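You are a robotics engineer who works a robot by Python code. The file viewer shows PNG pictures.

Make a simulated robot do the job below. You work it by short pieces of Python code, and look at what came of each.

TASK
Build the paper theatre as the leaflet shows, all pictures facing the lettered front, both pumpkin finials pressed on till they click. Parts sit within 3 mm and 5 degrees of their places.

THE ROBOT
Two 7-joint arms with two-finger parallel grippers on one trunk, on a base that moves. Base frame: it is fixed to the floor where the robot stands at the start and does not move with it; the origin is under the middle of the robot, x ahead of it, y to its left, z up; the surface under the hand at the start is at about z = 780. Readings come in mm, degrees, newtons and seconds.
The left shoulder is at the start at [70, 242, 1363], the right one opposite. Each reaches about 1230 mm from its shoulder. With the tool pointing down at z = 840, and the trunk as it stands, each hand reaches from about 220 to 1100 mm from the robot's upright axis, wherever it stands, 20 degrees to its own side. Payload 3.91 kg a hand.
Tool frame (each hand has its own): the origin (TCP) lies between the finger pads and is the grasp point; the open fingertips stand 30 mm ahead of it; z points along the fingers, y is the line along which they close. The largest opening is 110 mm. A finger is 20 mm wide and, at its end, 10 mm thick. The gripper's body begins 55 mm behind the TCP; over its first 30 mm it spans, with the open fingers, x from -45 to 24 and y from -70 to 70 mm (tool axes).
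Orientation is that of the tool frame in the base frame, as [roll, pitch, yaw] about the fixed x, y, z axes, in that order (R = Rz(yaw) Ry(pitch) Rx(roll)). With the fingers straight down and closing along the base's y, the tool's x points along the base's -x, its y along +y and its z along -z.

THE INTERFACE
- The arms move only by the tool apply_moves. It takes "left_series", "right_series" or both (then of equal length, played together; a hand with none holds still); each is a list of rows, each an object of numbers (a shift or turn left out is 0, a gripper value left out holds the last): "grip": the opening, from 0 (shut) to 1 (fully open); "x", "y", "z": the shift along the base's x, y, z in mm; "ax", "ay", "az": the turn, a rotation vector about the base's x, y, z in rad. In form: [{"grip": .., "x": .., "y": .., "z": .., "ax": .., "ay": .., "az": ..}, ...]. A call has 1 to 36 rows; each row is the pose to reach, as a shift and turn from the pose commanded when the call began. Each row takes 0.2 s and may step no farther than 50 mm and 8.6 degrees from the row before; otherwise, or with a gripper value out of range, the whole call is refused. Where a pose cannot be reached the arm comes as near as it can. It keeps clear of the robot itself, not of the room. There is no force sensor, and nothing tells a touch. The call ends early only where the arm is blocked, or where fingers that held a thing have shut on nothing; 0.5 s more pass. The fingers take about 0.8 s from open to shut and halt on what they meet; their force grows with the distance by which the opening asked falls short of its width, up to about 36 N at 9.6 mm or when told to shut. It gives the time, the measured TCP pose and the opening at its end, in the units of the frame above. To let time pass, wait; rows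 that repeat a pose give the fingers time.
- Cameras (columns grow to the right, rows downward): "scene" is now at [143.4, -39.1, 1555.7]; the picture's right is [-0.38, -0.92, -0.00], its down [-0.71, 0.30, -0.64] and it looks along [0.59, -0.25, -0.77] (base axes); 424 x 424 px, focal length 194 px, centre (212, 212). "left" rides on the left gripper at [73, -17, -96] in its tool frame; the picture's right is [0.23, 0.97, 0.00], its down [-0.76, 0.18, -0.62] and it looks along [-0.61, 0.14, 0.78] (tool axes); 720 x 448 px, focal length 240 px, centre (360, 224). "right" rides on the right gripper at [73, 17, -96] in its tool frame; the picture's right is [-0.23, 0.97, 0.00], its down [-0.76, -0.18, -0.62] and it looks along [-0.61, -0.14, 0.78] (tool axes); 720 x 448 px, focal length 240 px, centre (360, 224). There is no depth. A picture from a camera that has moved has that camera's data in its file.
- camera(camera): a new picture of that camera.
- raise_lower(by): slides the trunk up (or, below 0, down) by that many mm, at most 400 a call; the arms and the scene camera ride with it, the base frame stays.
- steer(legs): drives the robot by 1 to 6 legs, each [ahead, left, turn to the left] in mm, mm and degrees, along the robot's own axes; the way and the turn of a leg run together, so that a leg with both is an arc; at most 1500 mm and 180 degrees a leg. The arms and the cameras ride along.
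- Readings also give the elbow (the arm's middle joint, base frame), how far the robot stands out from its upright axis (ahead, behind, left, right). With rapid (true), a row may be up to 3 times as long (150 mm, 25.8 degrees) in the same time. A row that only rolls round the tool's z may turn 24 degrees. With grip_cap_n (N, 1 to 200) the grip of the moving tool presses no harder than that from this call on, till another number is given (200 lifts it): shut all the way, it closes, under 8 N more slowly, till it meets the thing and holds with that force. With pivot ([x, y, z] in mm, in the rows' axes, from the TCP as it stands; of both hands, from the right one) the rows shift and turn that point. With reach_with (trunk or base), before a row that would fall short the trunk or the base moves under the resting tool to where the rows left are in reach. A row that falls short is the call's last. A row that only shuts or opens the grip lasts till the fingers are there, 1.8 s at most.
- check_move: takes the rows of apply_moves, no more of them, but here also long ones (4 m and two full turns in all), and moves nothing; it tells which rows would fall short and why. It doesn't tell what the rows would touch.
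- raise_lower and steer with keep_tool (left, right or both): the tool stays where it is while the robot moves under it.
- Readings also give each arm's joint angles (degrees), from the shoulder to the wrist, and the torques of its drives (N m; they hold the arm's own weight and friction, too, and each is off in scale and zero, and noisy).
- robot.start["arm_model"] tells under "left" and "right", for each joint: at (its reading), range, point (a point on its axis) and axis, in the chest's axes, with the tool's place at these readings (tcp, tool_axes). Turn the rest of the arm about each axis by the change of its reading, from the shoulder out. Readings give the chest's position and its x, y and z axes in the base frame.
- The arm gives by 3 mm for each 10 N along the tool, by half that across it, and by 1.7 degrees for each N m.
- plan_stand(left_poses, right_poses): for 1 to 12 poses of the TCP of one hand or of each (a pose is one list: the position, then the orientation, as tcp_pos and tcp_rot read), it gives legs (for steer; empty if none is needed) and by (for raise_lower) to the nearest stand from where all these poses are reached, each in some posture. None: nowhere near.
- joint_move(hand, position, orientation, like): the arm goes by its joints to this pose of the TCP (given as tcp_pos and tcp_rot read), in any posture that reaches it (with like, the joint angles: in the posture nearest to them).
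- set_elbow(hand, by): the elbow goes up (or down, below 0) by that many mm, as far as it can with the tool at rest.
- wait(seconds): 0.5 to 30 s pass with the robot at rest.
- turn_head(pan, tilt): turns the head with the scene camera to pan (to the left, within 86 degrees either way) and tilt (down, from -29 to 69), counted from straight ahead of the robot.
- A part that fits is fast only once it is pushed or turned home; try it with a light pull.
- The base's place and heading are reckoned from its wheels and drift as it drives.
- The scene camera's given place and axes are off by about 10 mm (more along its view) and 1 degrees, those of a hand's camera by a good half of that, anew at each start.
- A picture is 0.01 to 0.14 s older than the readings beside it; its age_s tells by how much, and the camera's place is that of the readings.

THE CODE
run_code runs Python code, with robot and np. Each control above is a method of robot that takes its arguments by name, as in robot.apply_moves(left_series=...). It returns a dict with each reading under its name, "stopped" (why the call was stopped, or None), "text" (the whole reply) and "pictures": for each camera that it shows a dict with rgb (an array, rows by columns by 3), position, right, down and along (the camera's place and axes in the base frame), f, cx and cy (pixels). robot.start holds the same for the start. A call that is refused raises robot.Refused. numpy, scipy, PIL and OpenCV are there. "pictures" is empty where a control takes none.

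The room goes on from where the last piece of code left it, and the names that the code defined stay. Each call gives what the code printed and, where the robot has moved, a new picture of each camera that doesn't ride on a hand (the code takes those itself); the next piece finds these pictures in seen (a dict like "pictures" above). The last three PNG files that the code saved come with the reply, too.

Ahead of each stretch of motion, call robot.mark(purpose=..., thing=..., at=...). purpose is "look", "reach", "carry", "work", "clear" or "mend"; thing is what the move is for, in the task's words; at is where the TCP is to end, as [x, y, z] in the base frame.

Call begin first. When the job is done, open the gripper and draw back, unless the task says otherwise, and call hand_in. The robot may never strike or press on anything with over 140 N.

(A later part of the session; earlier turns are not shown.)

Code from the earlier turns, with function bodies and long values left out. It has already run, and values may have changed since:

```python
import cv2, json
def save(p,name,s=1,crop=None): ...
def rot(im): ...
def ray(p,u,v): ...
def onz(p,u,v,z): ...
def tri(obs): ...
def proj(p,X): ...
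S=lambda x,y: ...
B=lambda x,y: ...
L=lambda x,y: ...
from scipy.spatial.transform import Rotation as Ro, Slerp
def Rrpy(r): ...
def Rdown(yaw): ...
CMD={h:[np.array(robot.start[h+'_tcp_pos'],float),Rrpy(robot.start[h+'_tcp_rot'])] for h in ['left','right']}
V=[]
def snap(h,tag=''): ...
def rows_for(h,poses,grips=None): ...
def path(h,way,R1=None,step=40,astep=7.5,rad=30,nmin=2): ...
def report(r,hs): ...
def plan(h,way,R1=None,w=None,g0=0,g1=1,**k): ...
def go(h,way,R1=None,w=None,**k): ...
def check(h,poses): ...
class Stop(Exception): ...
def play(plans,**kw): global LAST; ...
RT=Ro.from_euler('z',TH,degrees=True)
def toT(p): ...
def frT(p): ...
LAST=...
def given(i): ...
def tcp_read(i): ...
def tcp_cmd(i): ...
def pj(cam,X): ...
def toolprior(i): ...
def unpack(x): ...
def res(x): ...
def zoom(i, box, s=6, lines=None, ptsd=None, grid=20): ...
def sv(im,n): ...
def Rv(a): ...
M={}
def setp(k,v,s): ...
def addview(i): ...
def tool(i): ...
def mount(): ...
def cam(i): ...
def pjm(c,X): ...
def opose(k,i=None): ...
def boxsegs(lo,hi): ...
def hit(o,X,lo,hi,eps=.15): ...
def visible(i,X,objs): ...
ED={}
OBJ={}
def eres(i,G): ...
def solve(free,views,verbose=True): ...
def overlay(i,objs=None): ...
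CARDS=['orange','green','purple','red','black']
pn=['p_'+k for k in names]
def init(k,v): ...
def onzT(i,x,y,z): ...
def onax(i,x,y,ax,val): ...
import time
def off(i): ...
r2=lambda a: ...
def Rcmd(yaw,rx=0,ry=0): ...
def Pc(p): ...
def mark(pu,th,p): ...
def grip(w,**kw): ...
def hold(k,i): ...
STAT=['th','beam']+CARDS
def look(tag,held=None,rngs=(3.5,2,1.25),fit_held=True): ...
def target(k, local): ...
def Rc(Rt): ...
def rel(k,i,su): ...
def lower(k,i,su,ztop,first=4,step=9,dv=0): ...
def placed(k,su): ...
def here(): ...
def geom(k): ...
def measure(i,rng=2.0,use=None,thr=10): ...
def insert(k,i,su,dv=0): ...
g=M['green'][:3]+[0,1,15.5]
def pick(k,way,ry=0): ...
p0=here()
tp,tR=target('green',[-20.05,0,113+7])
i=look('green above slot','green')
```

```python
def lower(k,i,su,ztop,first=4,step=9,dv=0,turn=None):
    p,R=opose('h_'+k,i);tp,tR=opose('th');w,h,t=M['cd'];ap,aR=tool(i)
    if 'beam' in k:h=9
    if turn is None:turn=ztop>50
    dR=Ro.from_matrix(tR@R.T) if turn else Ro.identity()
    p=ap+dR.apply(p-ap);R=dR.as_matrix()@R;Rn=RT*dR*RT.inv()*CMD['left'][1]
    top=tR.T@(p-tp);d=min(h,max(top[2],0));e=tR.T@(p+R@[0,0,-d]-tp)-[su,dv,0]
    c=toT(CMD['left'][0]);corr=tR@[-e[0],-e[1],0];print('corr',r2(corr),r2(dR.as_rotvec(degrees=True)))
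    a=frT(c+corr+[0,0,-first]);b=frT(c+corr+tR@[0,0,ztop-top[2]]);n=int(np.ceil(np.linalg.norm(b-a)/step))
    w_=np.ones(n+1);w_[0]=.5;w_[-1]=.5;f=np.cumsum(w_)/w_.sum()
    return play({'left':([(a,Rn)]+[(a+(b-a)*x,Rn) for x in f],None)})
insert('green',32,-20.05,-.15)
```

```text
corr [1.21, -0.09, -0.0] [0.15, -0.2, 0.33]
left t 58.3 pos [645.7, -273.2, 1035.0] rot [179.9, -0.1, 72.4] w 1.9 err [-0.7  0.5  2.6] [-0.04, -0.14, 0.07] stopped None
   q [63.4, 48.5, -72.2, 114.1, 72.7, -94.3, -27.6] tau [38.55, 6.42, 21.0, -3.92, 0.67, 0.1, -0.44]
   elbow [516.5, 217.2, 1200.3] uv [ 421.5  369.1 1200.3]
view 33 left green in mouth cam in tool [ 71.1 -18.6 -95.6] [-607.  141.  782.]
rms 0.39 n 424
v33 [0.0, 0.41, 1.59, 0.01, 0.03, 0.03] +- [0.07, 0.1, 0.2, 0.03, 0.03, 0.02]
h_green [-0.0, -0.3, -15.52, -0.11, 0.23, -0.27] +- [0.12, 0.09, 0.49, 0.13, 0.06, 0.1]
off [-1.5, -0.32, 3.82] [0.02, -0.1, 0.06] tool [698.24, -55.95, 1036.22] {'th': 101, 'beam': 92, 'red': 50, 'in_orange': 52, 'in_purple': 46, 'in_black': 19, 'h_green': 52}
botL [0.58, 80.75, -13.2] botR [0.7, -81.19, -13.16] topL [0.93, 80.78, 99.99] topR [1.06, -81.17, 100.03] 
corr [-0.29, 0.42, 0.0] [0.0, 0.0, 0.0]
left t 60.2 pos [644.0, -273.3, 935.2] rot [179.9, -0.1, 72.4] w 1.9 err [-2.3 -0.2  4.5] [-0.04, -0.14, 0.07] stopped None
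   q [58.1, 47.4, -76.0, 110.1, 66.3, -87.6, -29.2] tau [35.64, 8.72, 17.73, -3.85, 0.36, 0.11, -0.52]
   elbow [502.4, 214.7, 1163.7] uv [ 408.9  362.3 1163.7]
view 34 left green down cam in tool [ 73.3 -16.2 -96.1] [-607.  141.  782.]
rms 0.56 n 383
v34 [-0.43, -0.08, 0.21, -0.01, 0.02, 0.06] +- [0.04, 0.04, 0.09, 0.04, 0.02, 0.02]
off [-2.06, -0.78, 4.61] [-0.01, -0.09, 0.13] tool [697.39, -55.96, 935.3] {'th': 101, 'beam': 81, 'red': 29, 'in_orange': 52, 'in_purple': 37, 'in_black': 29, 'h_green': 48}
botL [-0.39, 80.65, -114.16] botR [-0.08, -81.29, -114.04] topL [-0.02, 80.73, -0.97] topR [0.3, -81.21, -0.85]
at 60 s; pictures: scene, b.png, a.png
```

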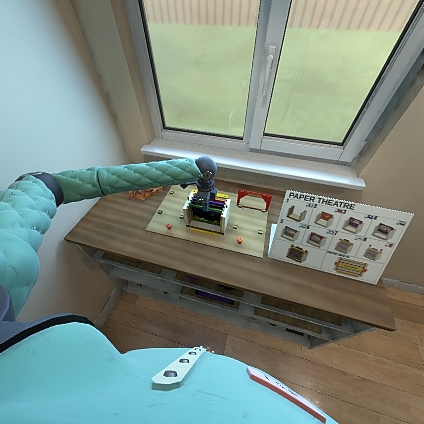

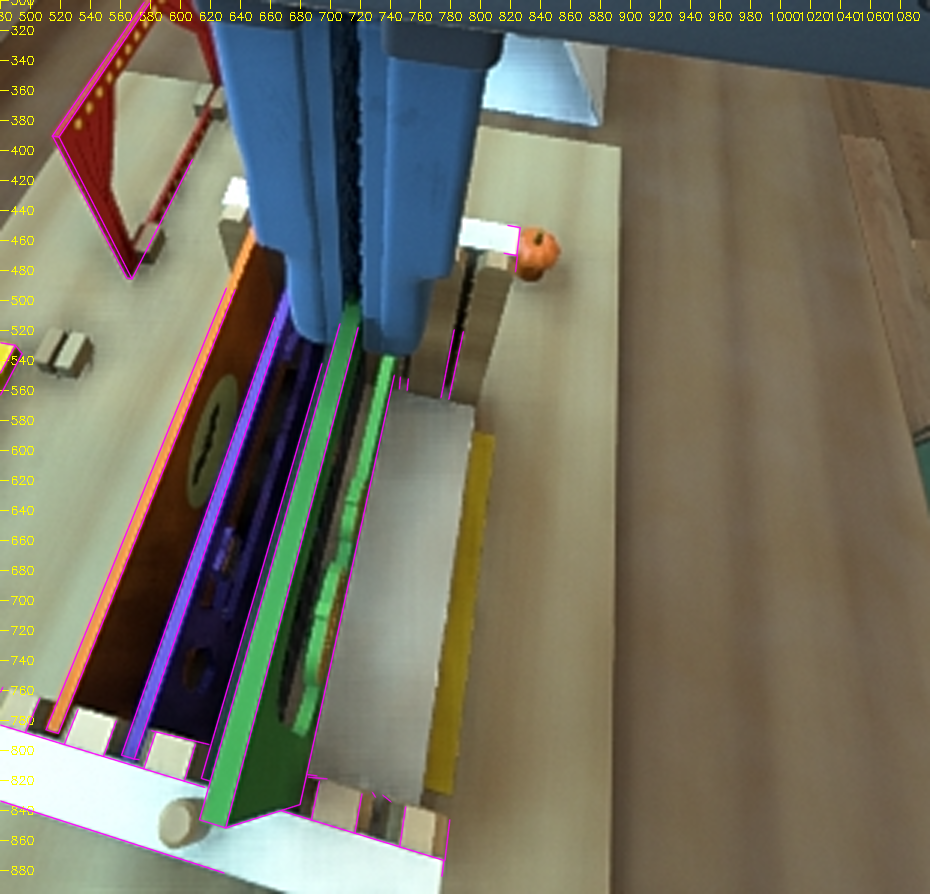

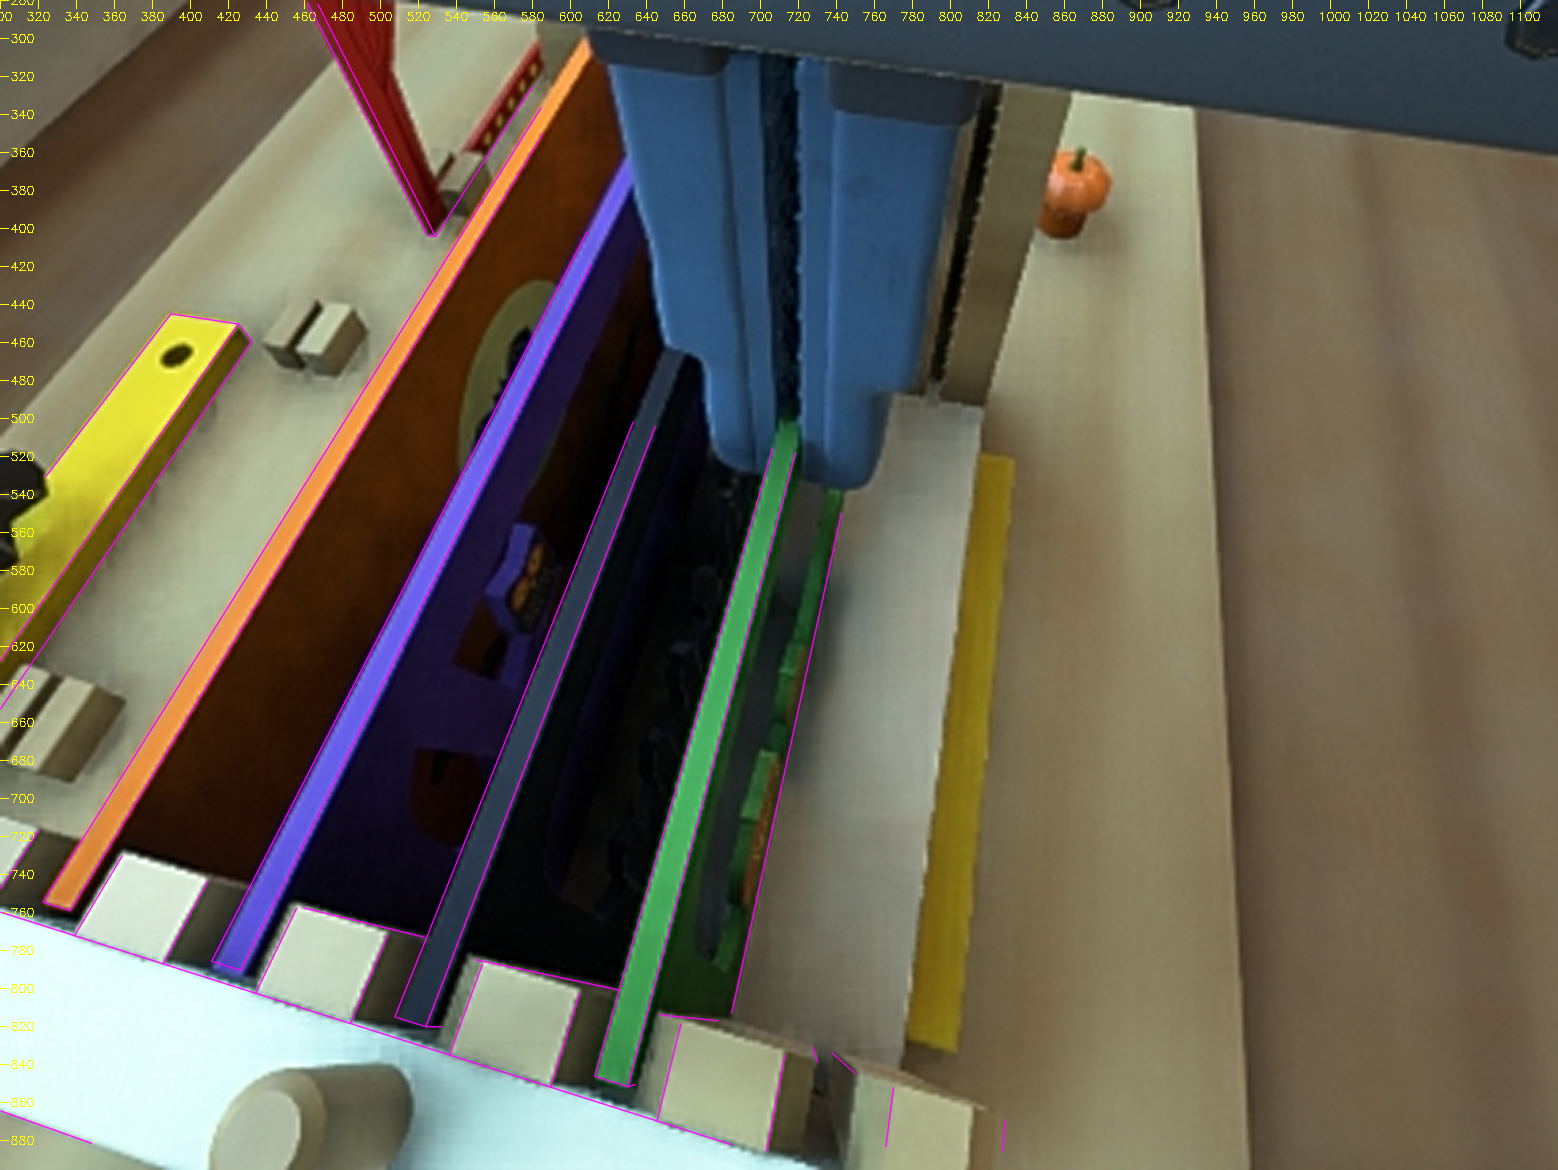

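```python
mark('clear','green card',here()+[0,0,50])
grip(10);placed('green',-20.05);M['in_green'][2]+=.7
OFF=np.array([-2.0,-.9,2.2]);OFFR=np.array([0,0.15,0.2])
g=opose('red')[0]+opose('red')[1]@[0,1,15.5];p0=here()
mark('reach','red curtain card',g)
pick('red',[[p0[0],p0[1],995],[g[0]+2,g[1],988]],ry=1.8);p0=here()
OFF=np.array([-1.5,-.8,2.5]);OFFR=np.array([-.08,0.08,0.08])
M['h_red'][4:]=[-.07,-.19]
tp,tR=target('red',[-40.1,0,113+7])
mark('carry','red curtain card into the front slot',tp-[0,0,121])
go('left',[Pc(p0+[1,0,65]),Pc([800,p0[1],1098]),Pc([tp[0],tp[1],1100]),Pc(tp)],Rc(tR),step=36,rad=30)
i=look('red above slot','red');rel('red',i,-40.1)
sv(zoom(i,(380,300,1000,896),2,overlay(i)),'a')
```

```text
left t 61.1 pos [643.9, -273.3, 932.1] rot [179.9, -0.2, 72.4] w 9.8 err [-2.4 -0.2  1.4] [0.06, -0.17, 0.07] stopped None
   q [58.0, 47.5, -76.0, 110.0, 66.2, -87.5, -29.3] tau [37.64, 8.71, 19.25, -2.45, 0.78, 0.09, -0.65]
   elbow [499.9, 211.2, 1164.3] uv [ 407.7  358.2 1164.3]
left t 64.5 pos [745.8, -511.4, 916.8] rot [-178.5, 0.1, 72.2] w 22.1 err [-1.2  0.9  2.6] [-0.15, -0.11, 0.3] stopped None
   q [64.6, 20.2, -77.4, 77.4, 67.1, -88.2, -35.1] tau [49.98, -1.8, 18.68, -2.88, 0.6, -0.05, -0.52]
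   elbow [563.2, -40.8, 1148.2] uv [ 547.3  139.1 1148.2]
view 35 left at red cam in tool [ 71.8 -16.9 -96.9] [-607.  141.  782.]
rms 0.44 n 93
v35 [-0.96, -1.23, -0.02, 0.01, -0.02, 0.02] +- [0.1, 0.09, 0.71, 0.07, 0.05, 0.04]
off [-2.29, -1.42, 2.88] [-0.12, -0.17, 0.24] tool [868.23, -251.73, 917.1] {'red': 87}
[-0.3 -0.5  0.7]
left t 66.1 pos [745.9, -511.1, 916.8] rot [-178.2, -0.1, 72.1] w 1.9 err [-1.1  1.2  2.6] [0.13, 0.12, 0.2] stopped None
   q [64.6, 20.1, -77.4, 77.2, 67.3, -88.5, -35.1] tau [50.02, -1.74, 17.52, -2.16, 0.81, -0.24, -0.34]
   elbow [564.7, -40.1, 1148.6] uv [ 548.5  140.2 1148.6]
before close [0.22, -0.45, -16.18, 0.1, 0.33, 0.04]
view 36 left red gripped cam in tool [ 70.8 -19.  -95.4] [-607.  141.  782.]
rms 0.36 n 69
v36 [0.0, 0.0, 0.0, -0.0, 0.0, 0.0] +- [0.8, 0.8, 0.8, 0.08, 0.08, 0.08]
h_red [0.1, -0.59, -16.25, -0.0, 0.15, -0.24] +- [0.13, 0.08, 0.49, 0.12, 0.07, 0.1]
off [-2.34, -0.39, 2.19] [0.06, 0.2, 0.2] tool [868.18, -250.7, 916.41] {'h_red': 57}
left t 69.4 pos [625.0, -265.0, 1056.8] rot [-179.7, -0.3, 72.1] w 1.9 err [-1.6  1.2  2.4] [0.29, 0.23, -0.09] stopped None
   q [63.0, 49.5, -70.1, 117.4, 74.0, -96.7, -26.2] tau [38.78, 6.79, 19.16, -2.7, 0.61, -0.13, -0.54]
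   elbow [510.6, 225.3, 1204.6] uv [ 413.4  375.  1204.6]
view 37 left red above slot cam in tool [ 70.8 -15.8 -96.3] [-609.  141.  780.]
rms 0.42 n 458
v37 [0.03, 0.25, 0.12, -0.05, 0.08, 0.03] +- [0.08, 0.13, 0.24, 0.04, 0.03, 0.03]
h_red [0.37, -0.63, -16.05, -0.09, 0.15, -0.08] +- [0.14, 0.08, 0.49, 0.12, 0.07, 0.12]
off [-1.18, -0.34, 2.6] [0.06, 0.41, -0.1] tool [677.43, -55.16, 1057.04] {'th': 113, 'beam': 91, 'in_orange': 63, 'in_purple': 54, 'in_black': 46, 'in_green': 22, 'h_red': 57}
botL [-0.49, 81.54, 7.19] botR [-0.68, -80.4, 7.04] topL [0.59, 81.44, 120.37] topR [0.4, -80.51, 120.22]
at 69 s; pictures: scene, c.png, a.png
```

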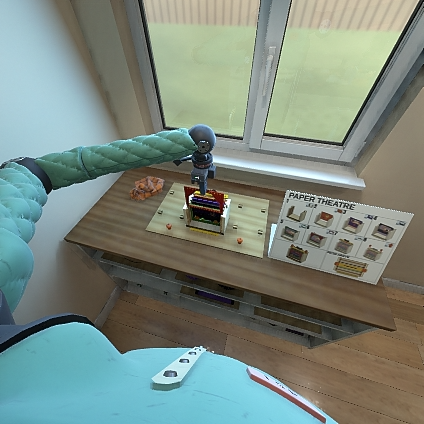

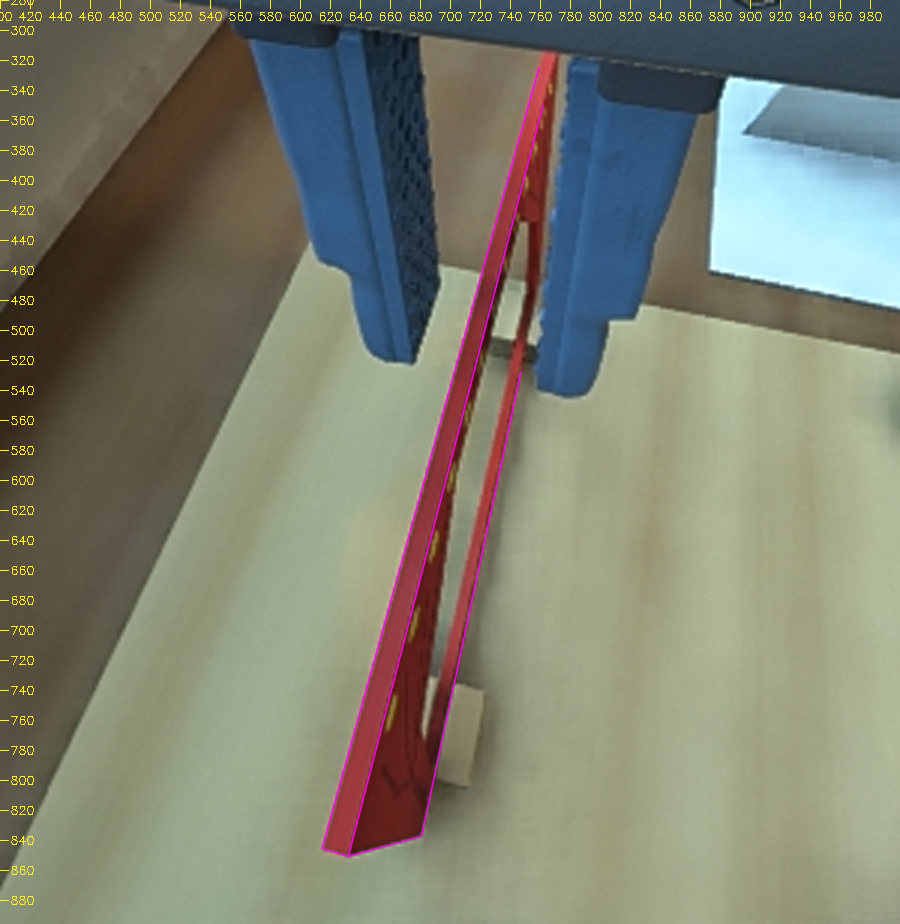

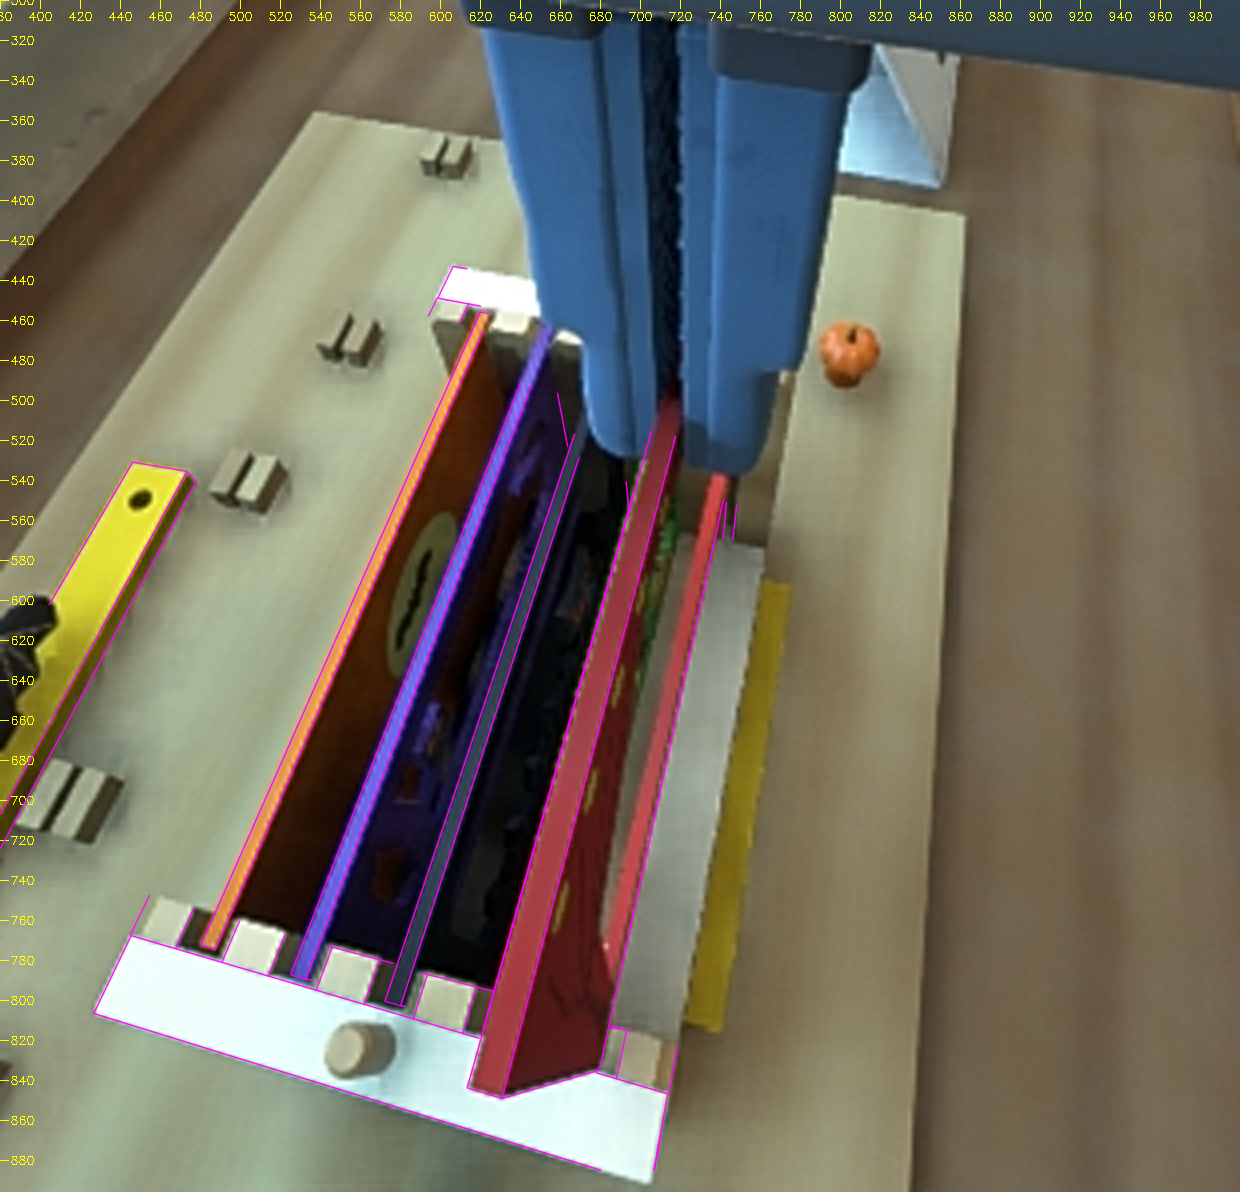

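```python
M['h_red'][[0,4,5]]=[.1,.03,-.19]
insert('red',37,-40.15,-.1)
```

```text
corr [-0.39, -0.55, -0.0] [-0.05, -0.43, 0.18]
left t 70.7 pos [626.1, -266.0, 1034.5] rot [179.8, 0.0, 72.5] w 1.9 err [0.  0.6 1.4] [0.03, 0.24, 0.12] stopped None
   q [61.5, 49.6, -70.7, 117.0, 72.0, -94.8, -26.1] tau [37.41, 8.0, 19.07, -2.94, 0.59, -0.19, -0.81]
   elbow [507.3, 226.1, 1194.0] uv [ 410.   374.7 1194. ]
view 38 left red in mouth cam in tool [ 71.6 -18.5 -96.8] [-610.  142.  780.]
rms 0.42 n 439
v38 [-0.33, -0.14, 0.96, -0.03, -0.0, 0.1] +- [0.08, 0.1, 0.25, 0.04, 0.03, 0.03]
h_red [0.17, -0.61, -16.3, -0.04, 0.08, -0.2] +- [0.13, 0.08, 0.49, 0.14, 0.07, 0.11]
off [-1.09, -0.47, 2.69] [-0.19, 0.21, 0.17] tool [677.13, -55.83, 1035.83] {'th': 97, 'beam': 92, 'in_orange': 63, 'in_purple': 49, 'in_black': 44, 'in_green': 27, 'h_red': 55}
botL [0.15, 80.29, -14.64] botR [0.88, -81.65, -14.07] topL [-0.15, 80.69, 98.55] topR [0.59, -81.25, 99.12] 
corr [-0.08, 0.83, 0.0] [0.0, 0.0, 0.0]
left t 72.7 pos [624.4, -265.9, 933.9] rot [179.8, 0.0, 72.4] w 1.9 err [-1.9 -0.1  1.3] [0.03, 0.24, 0.02] stopped None
   q [56.3, 48.6, -74.9, 112.9, 65.2, -88.0, -27.9] tau [35.19, 9.18, 20.11, -1.13, 0.87, -0.19, -0.47]
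   elbow [493.6, 225.0, 1155.6] uv [ 397.3  369.3 1155.6]
view 39 left red down cam in tool [ 72.9 -18.1 -97.5] [-608.  142.  781.]
rms 0.66 n 427
v39 [0.67, 0.5, 0.61, -0.05, 0.0, 0.13] +- [0.06, 0.04, 0.09, 0.02, 0.02, 0.02]
off [-1.46, -0.35, 2.57] [-0.16, 0.23, 0.14] tool [676.68, -54.87, 935.18] {'th': 113, 'beam': 82, 'in_orange': 59, 'in_purple': 49, 'in_black': 40, 'in_green': 29, 'h_red': 49}
botL [-0.33, 81.29, -115.26] botR [0.34, -80.65, -114.76] topL [-0.57, 81.63, -2.07] topR [0.1, -80.3, -1.57]
at 73 s; pictures: scene, b.png, a.png
```

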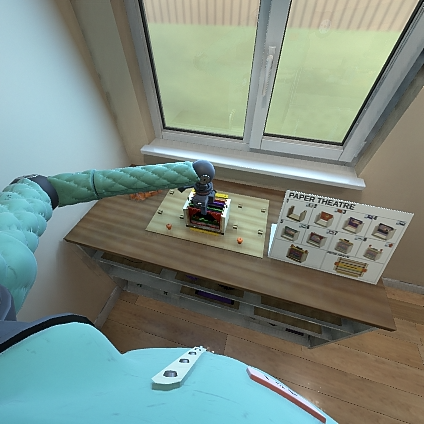

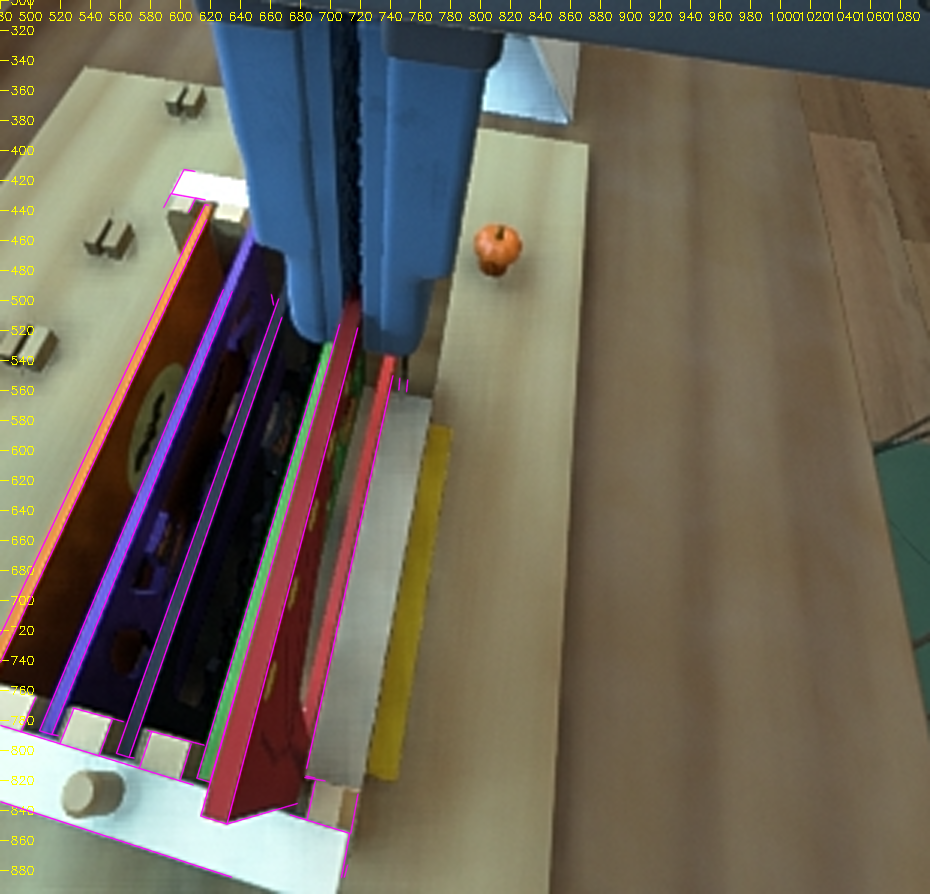

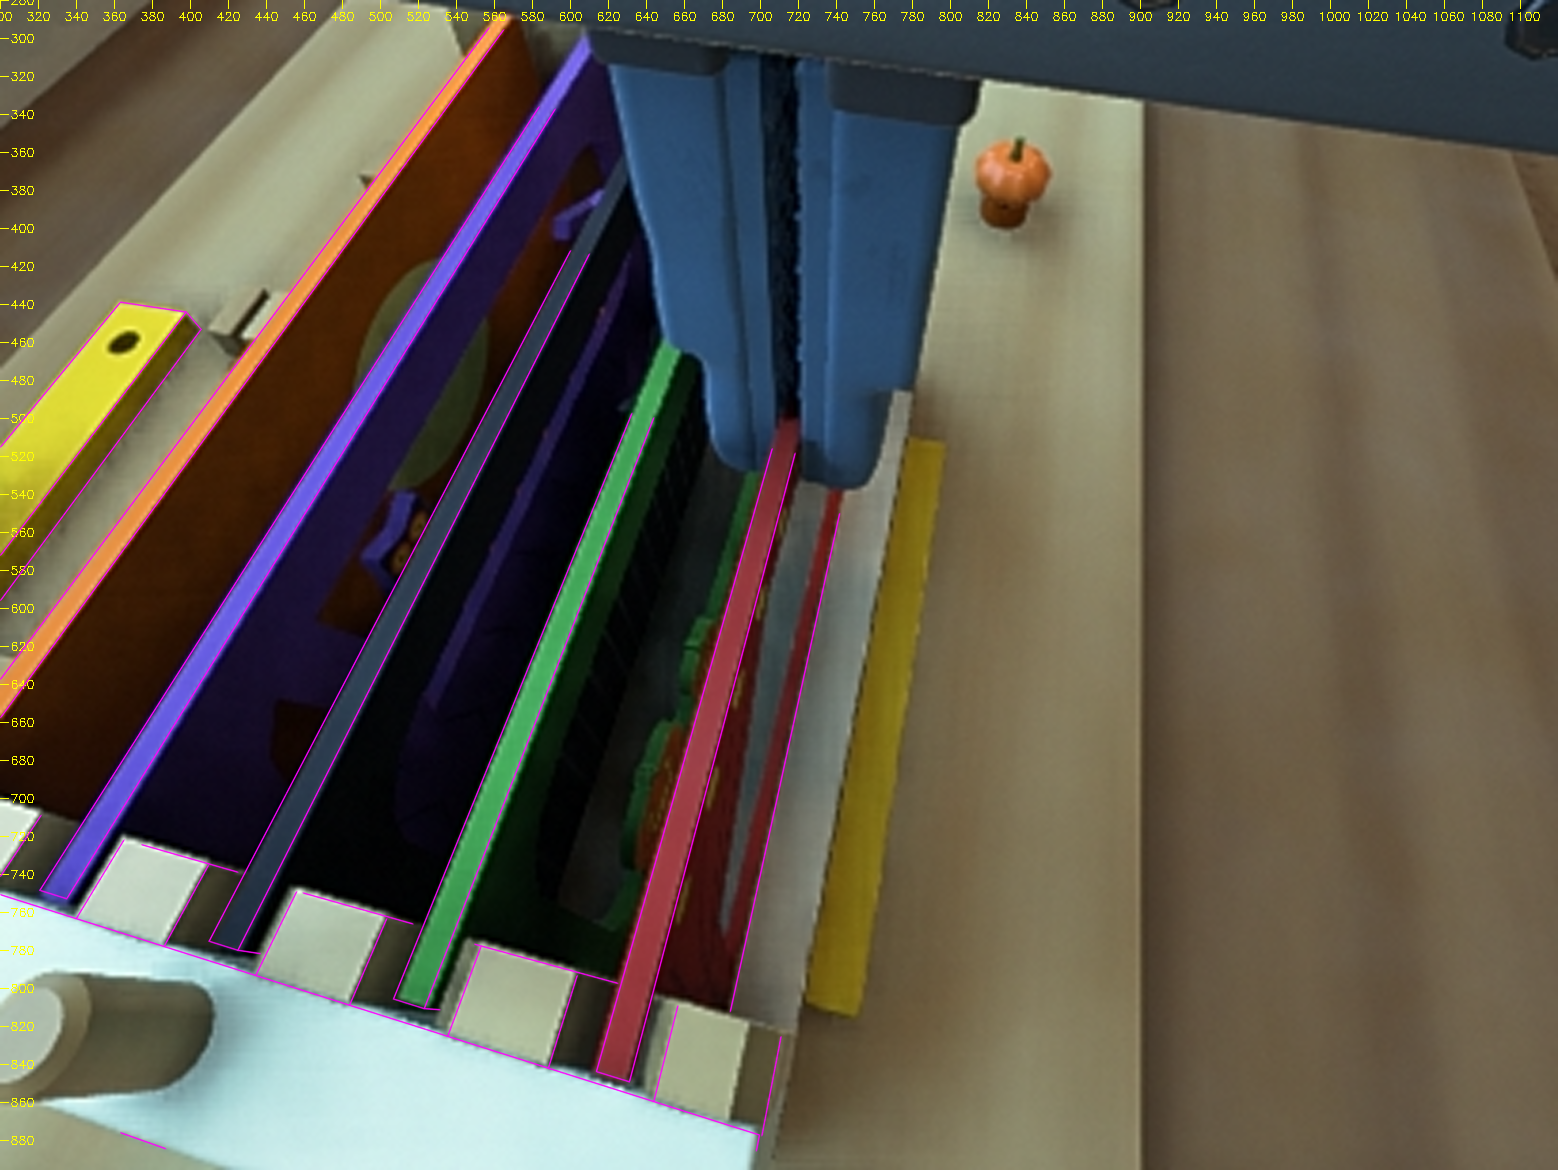

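```python
allv=[9,11,12,13,14,16,17,18,19,21,22,23,24,27,28,29,32,33,34,37,38,39]
INS=['in_orange','in_purple','in_black','in_green']
t0=time.time()
for j in allv:measure(j,1.25,use=[k for k in OBJ[j] if not k.startswith('h_')])
solve(['he','fing','th','thd','cd','beam','bd']+INS+CARDS+['v%d'%j for j in allv]+pn,allv,False)
print(time.time()-t0)
for k in ['he','th','thd','cd','beam','bd']+INS+['p_pegL','p_pegR','p_hL','p_hR','p_stemR']:print(k,r2(M[k]))
def ortho(i,o,ex,ey,xr,yr,s=10,grid=5):
    xs=np.arange(xr[0],xr[1],1/s)+.5/s;ys=np.arange(yr[0],yr[1],1/s)+.5/s
    X=np.array(o,float)+xs[None,:,None]*np.array(ex,float)+ys[:,None,None]*np.array(ey,float)
    q=(pjm(cam(i),X)-.5).astype(np.float32);im=cv2.remap(rot(V[i]['rgb']),q[...,0],q[...,1],cv2.INTER_CUBIC)
    for x in range(int(np.ceil(xr[0]/grid))*grid,int(xr[1])+1,grid):
        for y in range(int(np.ceil(yr[0]/grid))*grid,int(yr[1])+1,grid):
            cv2.circle(im,(int((x-xr[0])*s),int((y-yr[0])*s)),2 if x==0 and y==0 else 1,(255,0,0) if x==0 or y==0 else (0,200,255),-1)
    cv2.putText(im,str(i),(3,14),0,.5,(255,0,255),1)
    return im
bp,bR=opose('beam');tp,tR=opose('th')
r1=[ortho(i,bp+bR@[0,88,0],-bR[:,1],-bR[:,0],(-18,18),(-16,16)) for i in (9,12,13,14)]
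r2_=[ortho(i,bp+bR@[0,-88,0],-bR[:,1],-bR[:,0],(-18,18),(-16,16)) for i in (9,23,29,34)]
r3=[ortho(i,tp+tR@[0,88,22],-tR[:,1],-tR[:,0],(-18,18),(-16,16)) for i in (12,27,38,39)]
sv(np.vstack([np.hstack(r) for r in(r1,r2_,r3)]),'a')
sv(np.vstack([np.hstack([ortho(i,bp+bR@[-1.5,0,0],-bR[:,1],-bR[:,2],(-50,50),(-45,12),7) for i in pr]) for pr in[(39,34),(37,29)]]),'b')
sv(np.vstack([np.hstack([ortho(i,tp+tR@[0,-88,22],-tR[:,1],-tR[:,0],(-18,18),(-16,16)) for i in (11,12,16,17)]),np.hstack([ortho(i,bp+bR@[0,0,24],-bR[:,1],-bR[:,0],(-45,45),(-20,20),8) for i in (19,9)])]),'c')
```

```text
19.429252862930298
he [0.13, 1.2, 3.34, -0.16, 0.64, 0.4]
th [717.38, -55.9, 920.83, 0.01, 0.01, 0.47]
thd [82.18, 94.9, 54.85, 75.14, 20.05, 1.85, 5.0, 5.99, 115.38, 88.1, 4.5, 20.0]
cd [161.72, 112.9, 3.27]
beam [904.49, -10.7, 797.59, 0.09, -0.11, 3.23]
bd [11.98, 102.91, 9.26]
in_orange [756.93, -55.81, 919.06, 0.06, 0.08, 0.47]
in_purple [736.97, -55.46, 918.84, 0.03, -0.14, 0.47]
in_black [717.25, -55.73, 918.93, -0.0, -0.04, 0.49]
in_green [697.44, -56.07, 918.43, -0.04, -0.02, 0.61]
p_pegL [717.26, 31.83, 940.68]
p_pegR [718.49, -143.99, 939.99]
p_hL [899.7, 76.76, 798.44]
p_hR [909.17, -98.3, 798.47]
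p_stemR [645.35, -226.32, 825.44]
at 73 s; pictures: a.png, b.png, c.png
```

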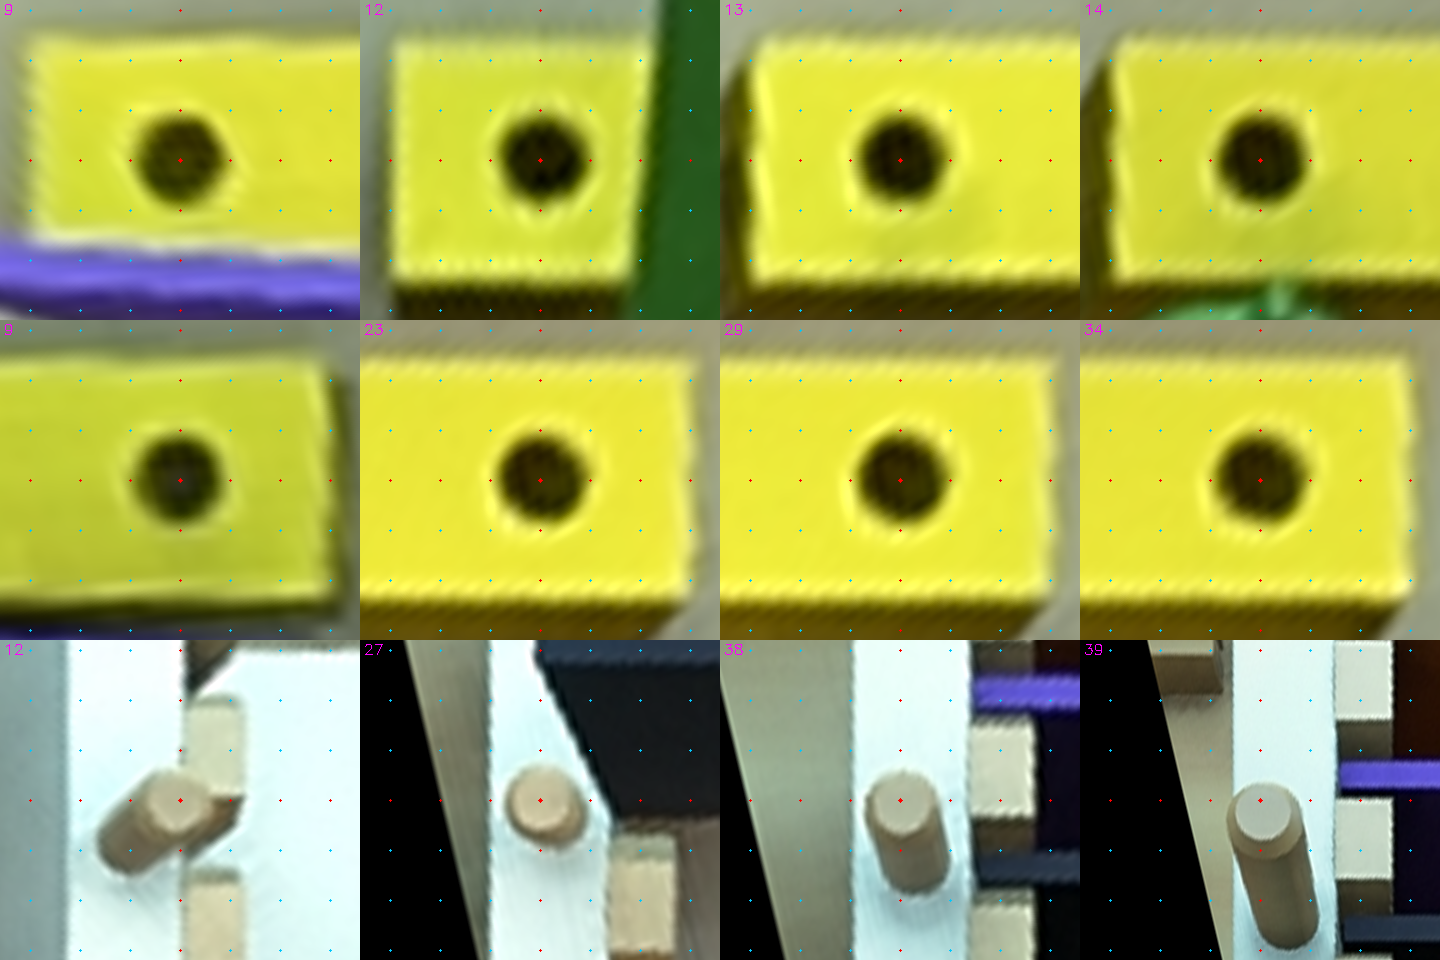

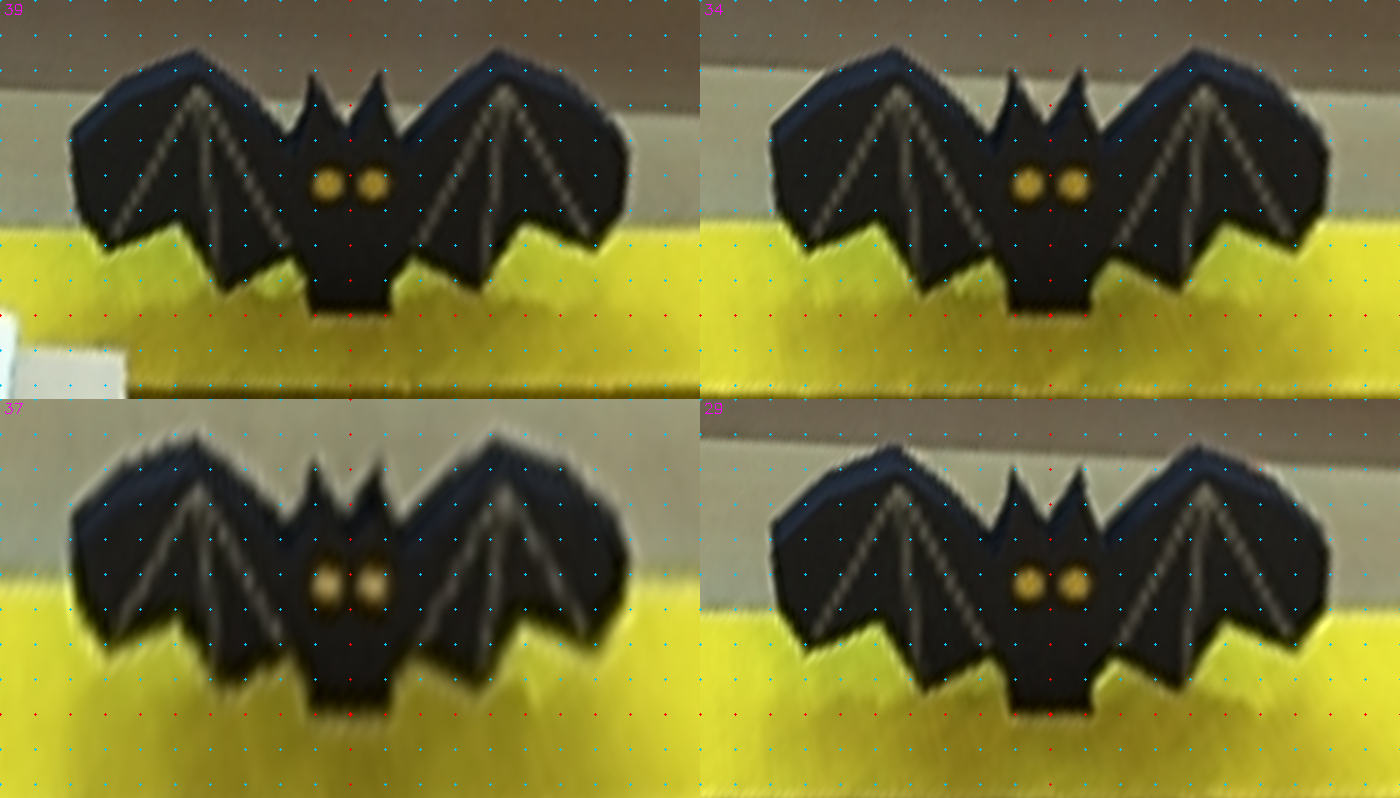

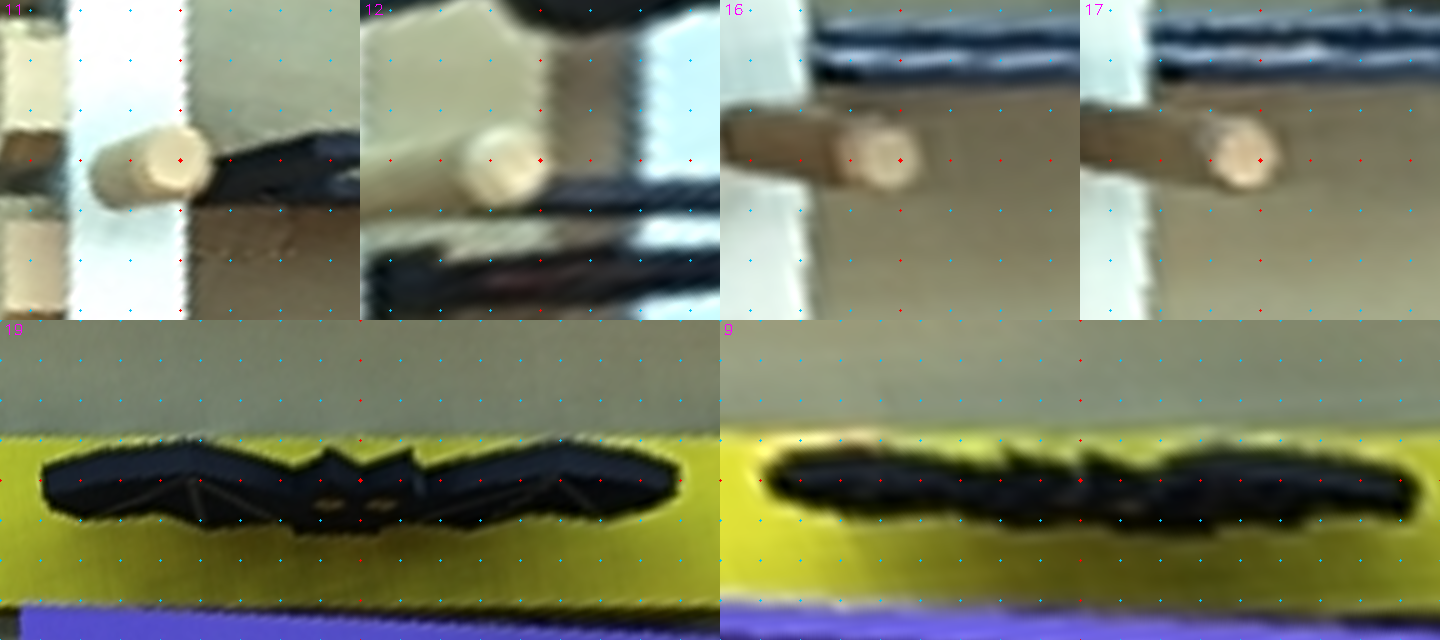

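```python
_geom1=geom
def geom(k):
    S,Bx=_geom1(k)
    if 'beam' in k:
        a=np.linspace(0,2*np.pi,9);E=[]
        for g in (1,-1):
            Pp=np.c_[4.75*np.cos(a),g*88+4.75*np.sin(a),0*a];E+=[[Pp[j],Pp[j+1]] for j in range(8)]
        S=np.concatenate([S,np.array(E)]);Bx=[Bx[0],([-2.5,-41,0],[2.5,41,35])]
    return S,Bx
M['thd'][10]=4
mark('clear','red curtain card',here()+[0,0,40])
grip(10);placed('red',-40.1)
OFF=np.array([-1.7,-.4,2.3]);OFFR=np.array([-.08,0.2,0.1])
bp,bR=opose('beam');g=bp+bR@[0,5,36];p0=here()
mark('reach','yellow beam with the bat',g)
go('left',[Pc([p0[0],p0[1],985]),Pc([g[0],g[1],985]),Pc(g+[0,0,50])],Rcmd(3.3),w=24,g0=.2,g1=.6,step=32,rad=35)
i=look('above beam',rngs=(3,1.5,1.25));e=tool(i)[0]-g;print(e)
sv(zoom(i,(400,280,1200,896),1.9,overlay(i)),'a')
```

```text
left t 73.3 pos [625.2, -264.6, 934.5] rot [179.7, 0.1, 72.4] w 9.8 err [-1.1  1.2  1.9] [-0.1, 0.17, 0.02] stopped None
   q [56.3, 48.7, -74.8, 113.0, 65.3, -88.0, -28.0] tau [36.04, 7.94, 17.97, -1.46, 0.62, -0.09, -0.35]
   elbow [495.5, 222.4, 1159.2] uv [ 400.   367.4 1159.2]
left t 76.3 pos [855.2, -290.8, 884.2] rot [180.0, -0.3, 74.7] w 24.8 err [-2.6  0.2  2.9] [0.28, 0.14, -0.1] stopped None
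   q [61.7, 35.5, -74.1, 75.9, 67.7, -82.9, -48.9] tau [47.13, 7.07, 20.84, -2.49, 0.55, -0.14, -0.41]
   elbow [543.4, 103.6, 1152.9] uv [ 482.9  269.8 1152.9]
view 40 left above beam cam in tool [ 72.6 -16.8 -96.5] [-606.  141.  782.]
rms 0.48 n 181
v40 [0.9, -1.14, -0.15, -0.05, 0.0, 0.0] +- [0.12, 0.1, 0.16, 0.05, 0.07, 0.03]
off [-1.48, -1.94, 2.84] [0.18, 0.23, -0.13] tool [904.36, -7.31, 884.14] {'th': 56, 'beam': 92, 'in_orange': 27}
[ 0.2 -1.5 50.5]
at 76 s; pictures: scene, a.png
```

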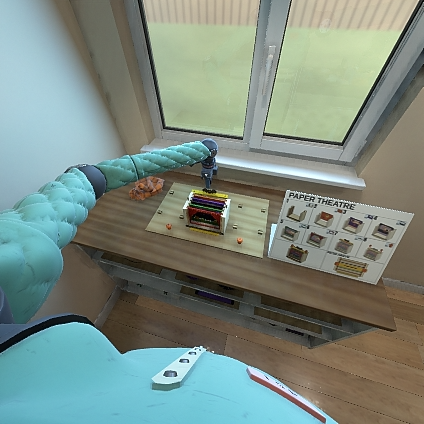

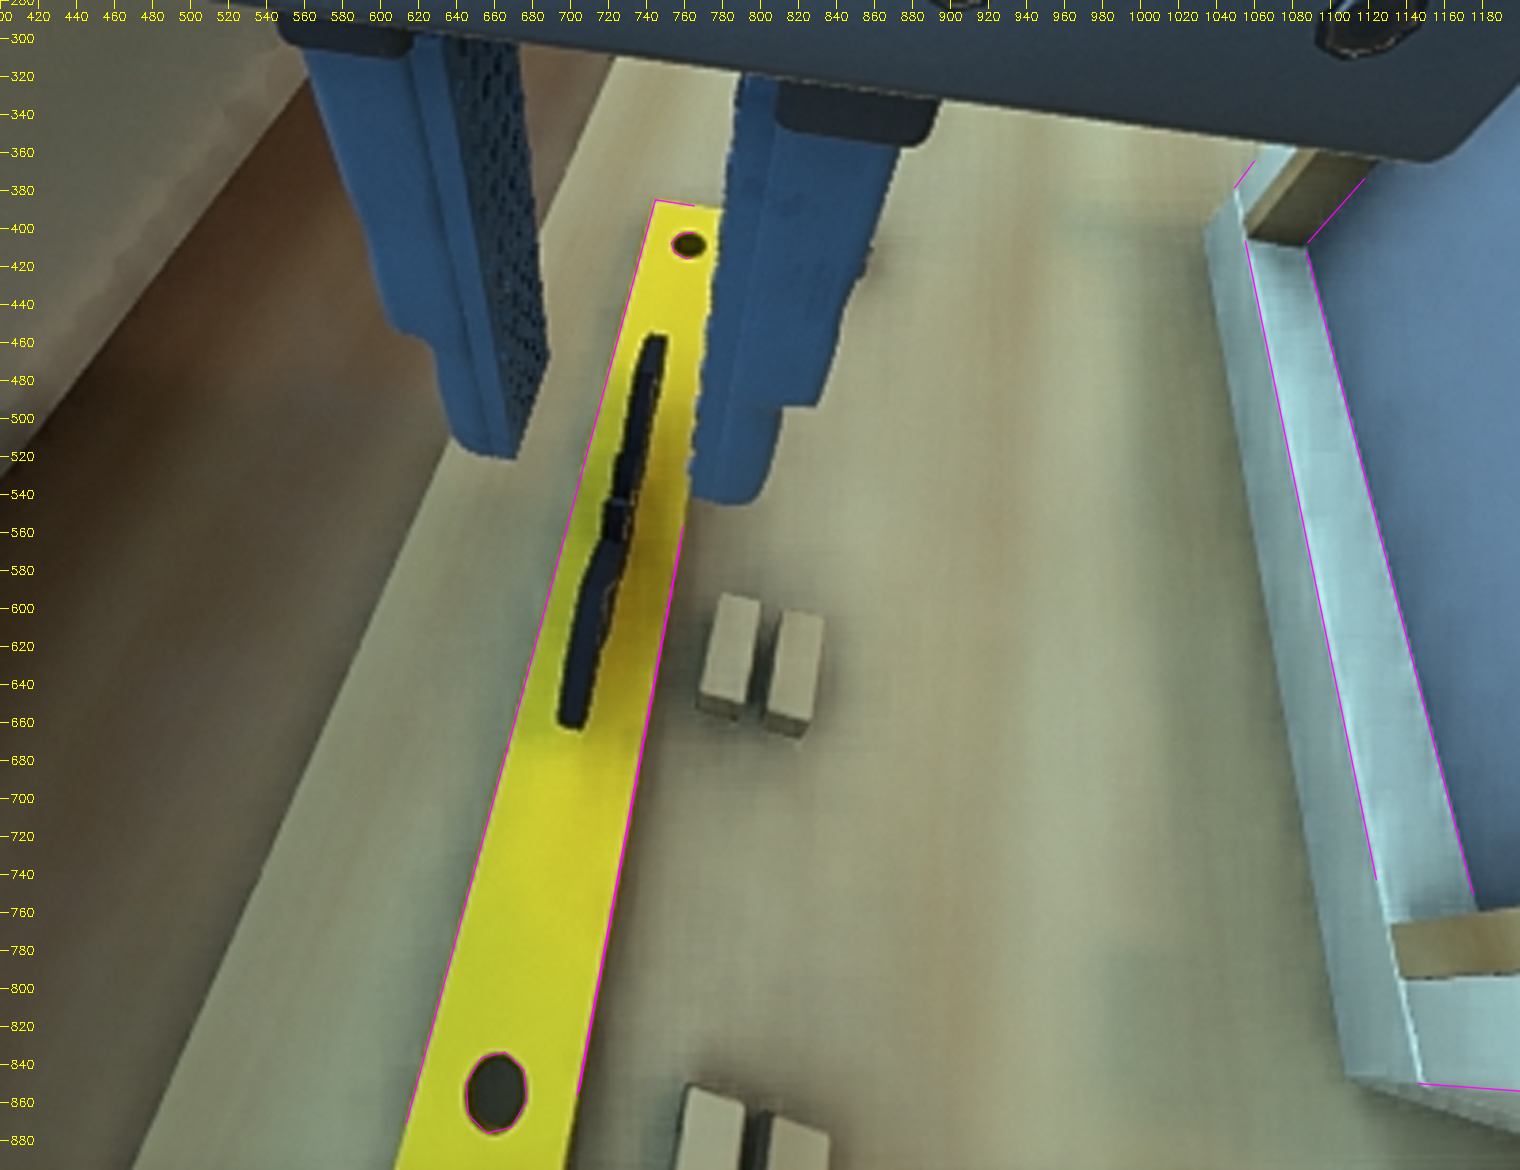

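```python
OFF=np.array([-1.5,-1.7,2.8]);OFFR=np.array([.1,0.2,-.05])
go('left',[Pc(g)],Rcmd(3.4),step=18)
i=look('at beam',rngs=(3,1.5,1.25));e=tool(i)[0]-g;print(e)
sv(zoom(i,(400,280,1000,896),1.5,overlay(i)),'c')
if abs(e[0])>1.3 or abs(e[2])>2.5: raise Stop('grasp pose')
grip(0,grip_cap_n=30);hold('beam',i);STAT.remove('beam')
i=look('beam gripped','beam',rngs=(2.5,1.5,1.25))
if not 2<LAST['left_grip_width']<5: raise Stop('grip')
p0=here();OFF=np.array([-1.5,-.5,2.6]);OFFR=np.array([-.1,0.05,0.1])
tp,tR=target('beam',[0,0,20+9.3+5])
mark('carry','yellow beam with the bat onto the two pegs',tp-[0,0,25])
go('left',[Pc([p0[0],p0[1],1018]),Pc([tp[0],tp[1],1018]),Pc(tp)],Rc(tR),step=32,rad=45)
i=look('beam above pegs','beam')
def relb(i):
    p,R=opose('h_beam',i);tp,tR=opose('th')
    for n,q in [('holeL',[0,88,-9.3]),('holeR',[0,-88,-9.3])]:print(n,r2(tR.T@(p+R@q-tp)),end=' ')
    print()
relb(i)
sv(zoom(i,(400,300,1020,896),2,overlay(i)),'a');sv(zoom(i,(560,780,760,896),7),'b')
```

```text
left t 77.5 pos [856.3, -288.1, 832.9] rot [179.9, 0.2, 75.0] w 24.8 err [-1.8  1.6  2.1] [-0.06, 0.11, -0.05] stopped None
   q [59.0, 34.0, -74.2, 72.1, 66.4, -79.3, -50.3] tau [46.55, 6.82, 18.0, -1.51, 0.57, -0.12, -0.51]
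   elbow [538.9, 98.9, 1132.6] uv [ 480.1  263.9 1132.6]
view 41 left at beam cam in tool [ 71.1 -17.5 -97.7] [-607.  142.  782.]
rms 0.56 n 122
v41 [0.89, -0.3, -0.79, 0.01, -0.02, 0.08] +- [0.08, 0.09, 0.14, 0.06, 0.07, 0.04]
off [-1.35, -0.25, 1.99] [-0.1, 0.11, 0.08] tool [904.29, -4.32, 832.8] {'th': 24, 'beam': 71, 'in_orange': 21}
[ 0.2  1.4 -0.8]
left t 78.9 pos [856.3, -287.8, 833.1] rot [180.0, 0.2, 75.0] w 3.6 err [-1.8  1.9  2.3] [-0.04, 0.21, -0.05] stopped None
   q [59.0, 34.0, -74.2, 72.0, 66.5, -79.5, -50.4] tau [47.12, 7.04, 18.87, -2.92, 0.49, -0.44, -0.71]
   elbow [538.9, 98.9, 1132.6] uv [ 480.1  263.9 1132.6]
before close [-0.24, -6.25, -35.22, 0.29, -0.04, -0.31]
view 42 left beam gripped cam in tool [ 71.8 -16.5 -96.8] [-607.  142.  782.]
rms 0.51 n 112
v42 [0.36, 0.0, -0.36, 0.04, -0.01, 0.04] +- [0.45, 0.8, 0.49, 0.07, 0.08, 0.07]
h_beam [-0.11, -5.79, -35.38, 0.32, -0.74, -0.34] +- [0.13, 0.08, 0.39, 0.27, 0.47, 0.11]
off [-1.53, 0.71, 2.17] [-0.08, 0.22, 0.02] tool [904.11, -3.36, 832.97] {'th': 23, 'in_orange': 21, 'h_beam': 56}
left t 82.0 pos [665.9, -274.3, 989.4] rot [-179.0, 0.1, 72.3] w 3.6 err [-1.1 -0.3  1.5] [0.19, 0.26, -0.02] stopped None
   q [60.6, 47.2, -72.5, 109.4, 70.6, -92.0, -30.9] tau [39.28, 8.7, 20.59, -3.06, 0.4, -0.21, -0.39]
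   elbow [515.5, 206.1, 1179.0] uv [ 424.1  358.3 1179. ]
view 43 left beam above pegs cam in tool [ 72.6 -17.8 -96.8] [-606.  143.  782.]
rms 0.55 n 372
v43 [0.77, 0.26, 0.63, -0.05, -0.06, -0.01] +- [0.07, 0.09, 0.1, 0.06, 0.04, 0.03]
h_beam [0.16, -5.84, -35.0, 0.35, -0.65, -0.22] +- [0.15, 0.07, 0.39, 0.27, 0.49, 0.12]
off [-0.38, -0.58, 2.41] [0.07, 0.24, -0.02] tool [719.0, -50.01, 990.28] {'th': 95, 'in_orange': 39, 'in_purple': 15, 'in_green': 61, 'in_red': 94, 'h_beam': 56}
holeL [1.22, 87.99, 25.47] holeR [1.23, -88.01, 24.85]
at 82 s; pictures: scene, c.png, a.png, b.png
```

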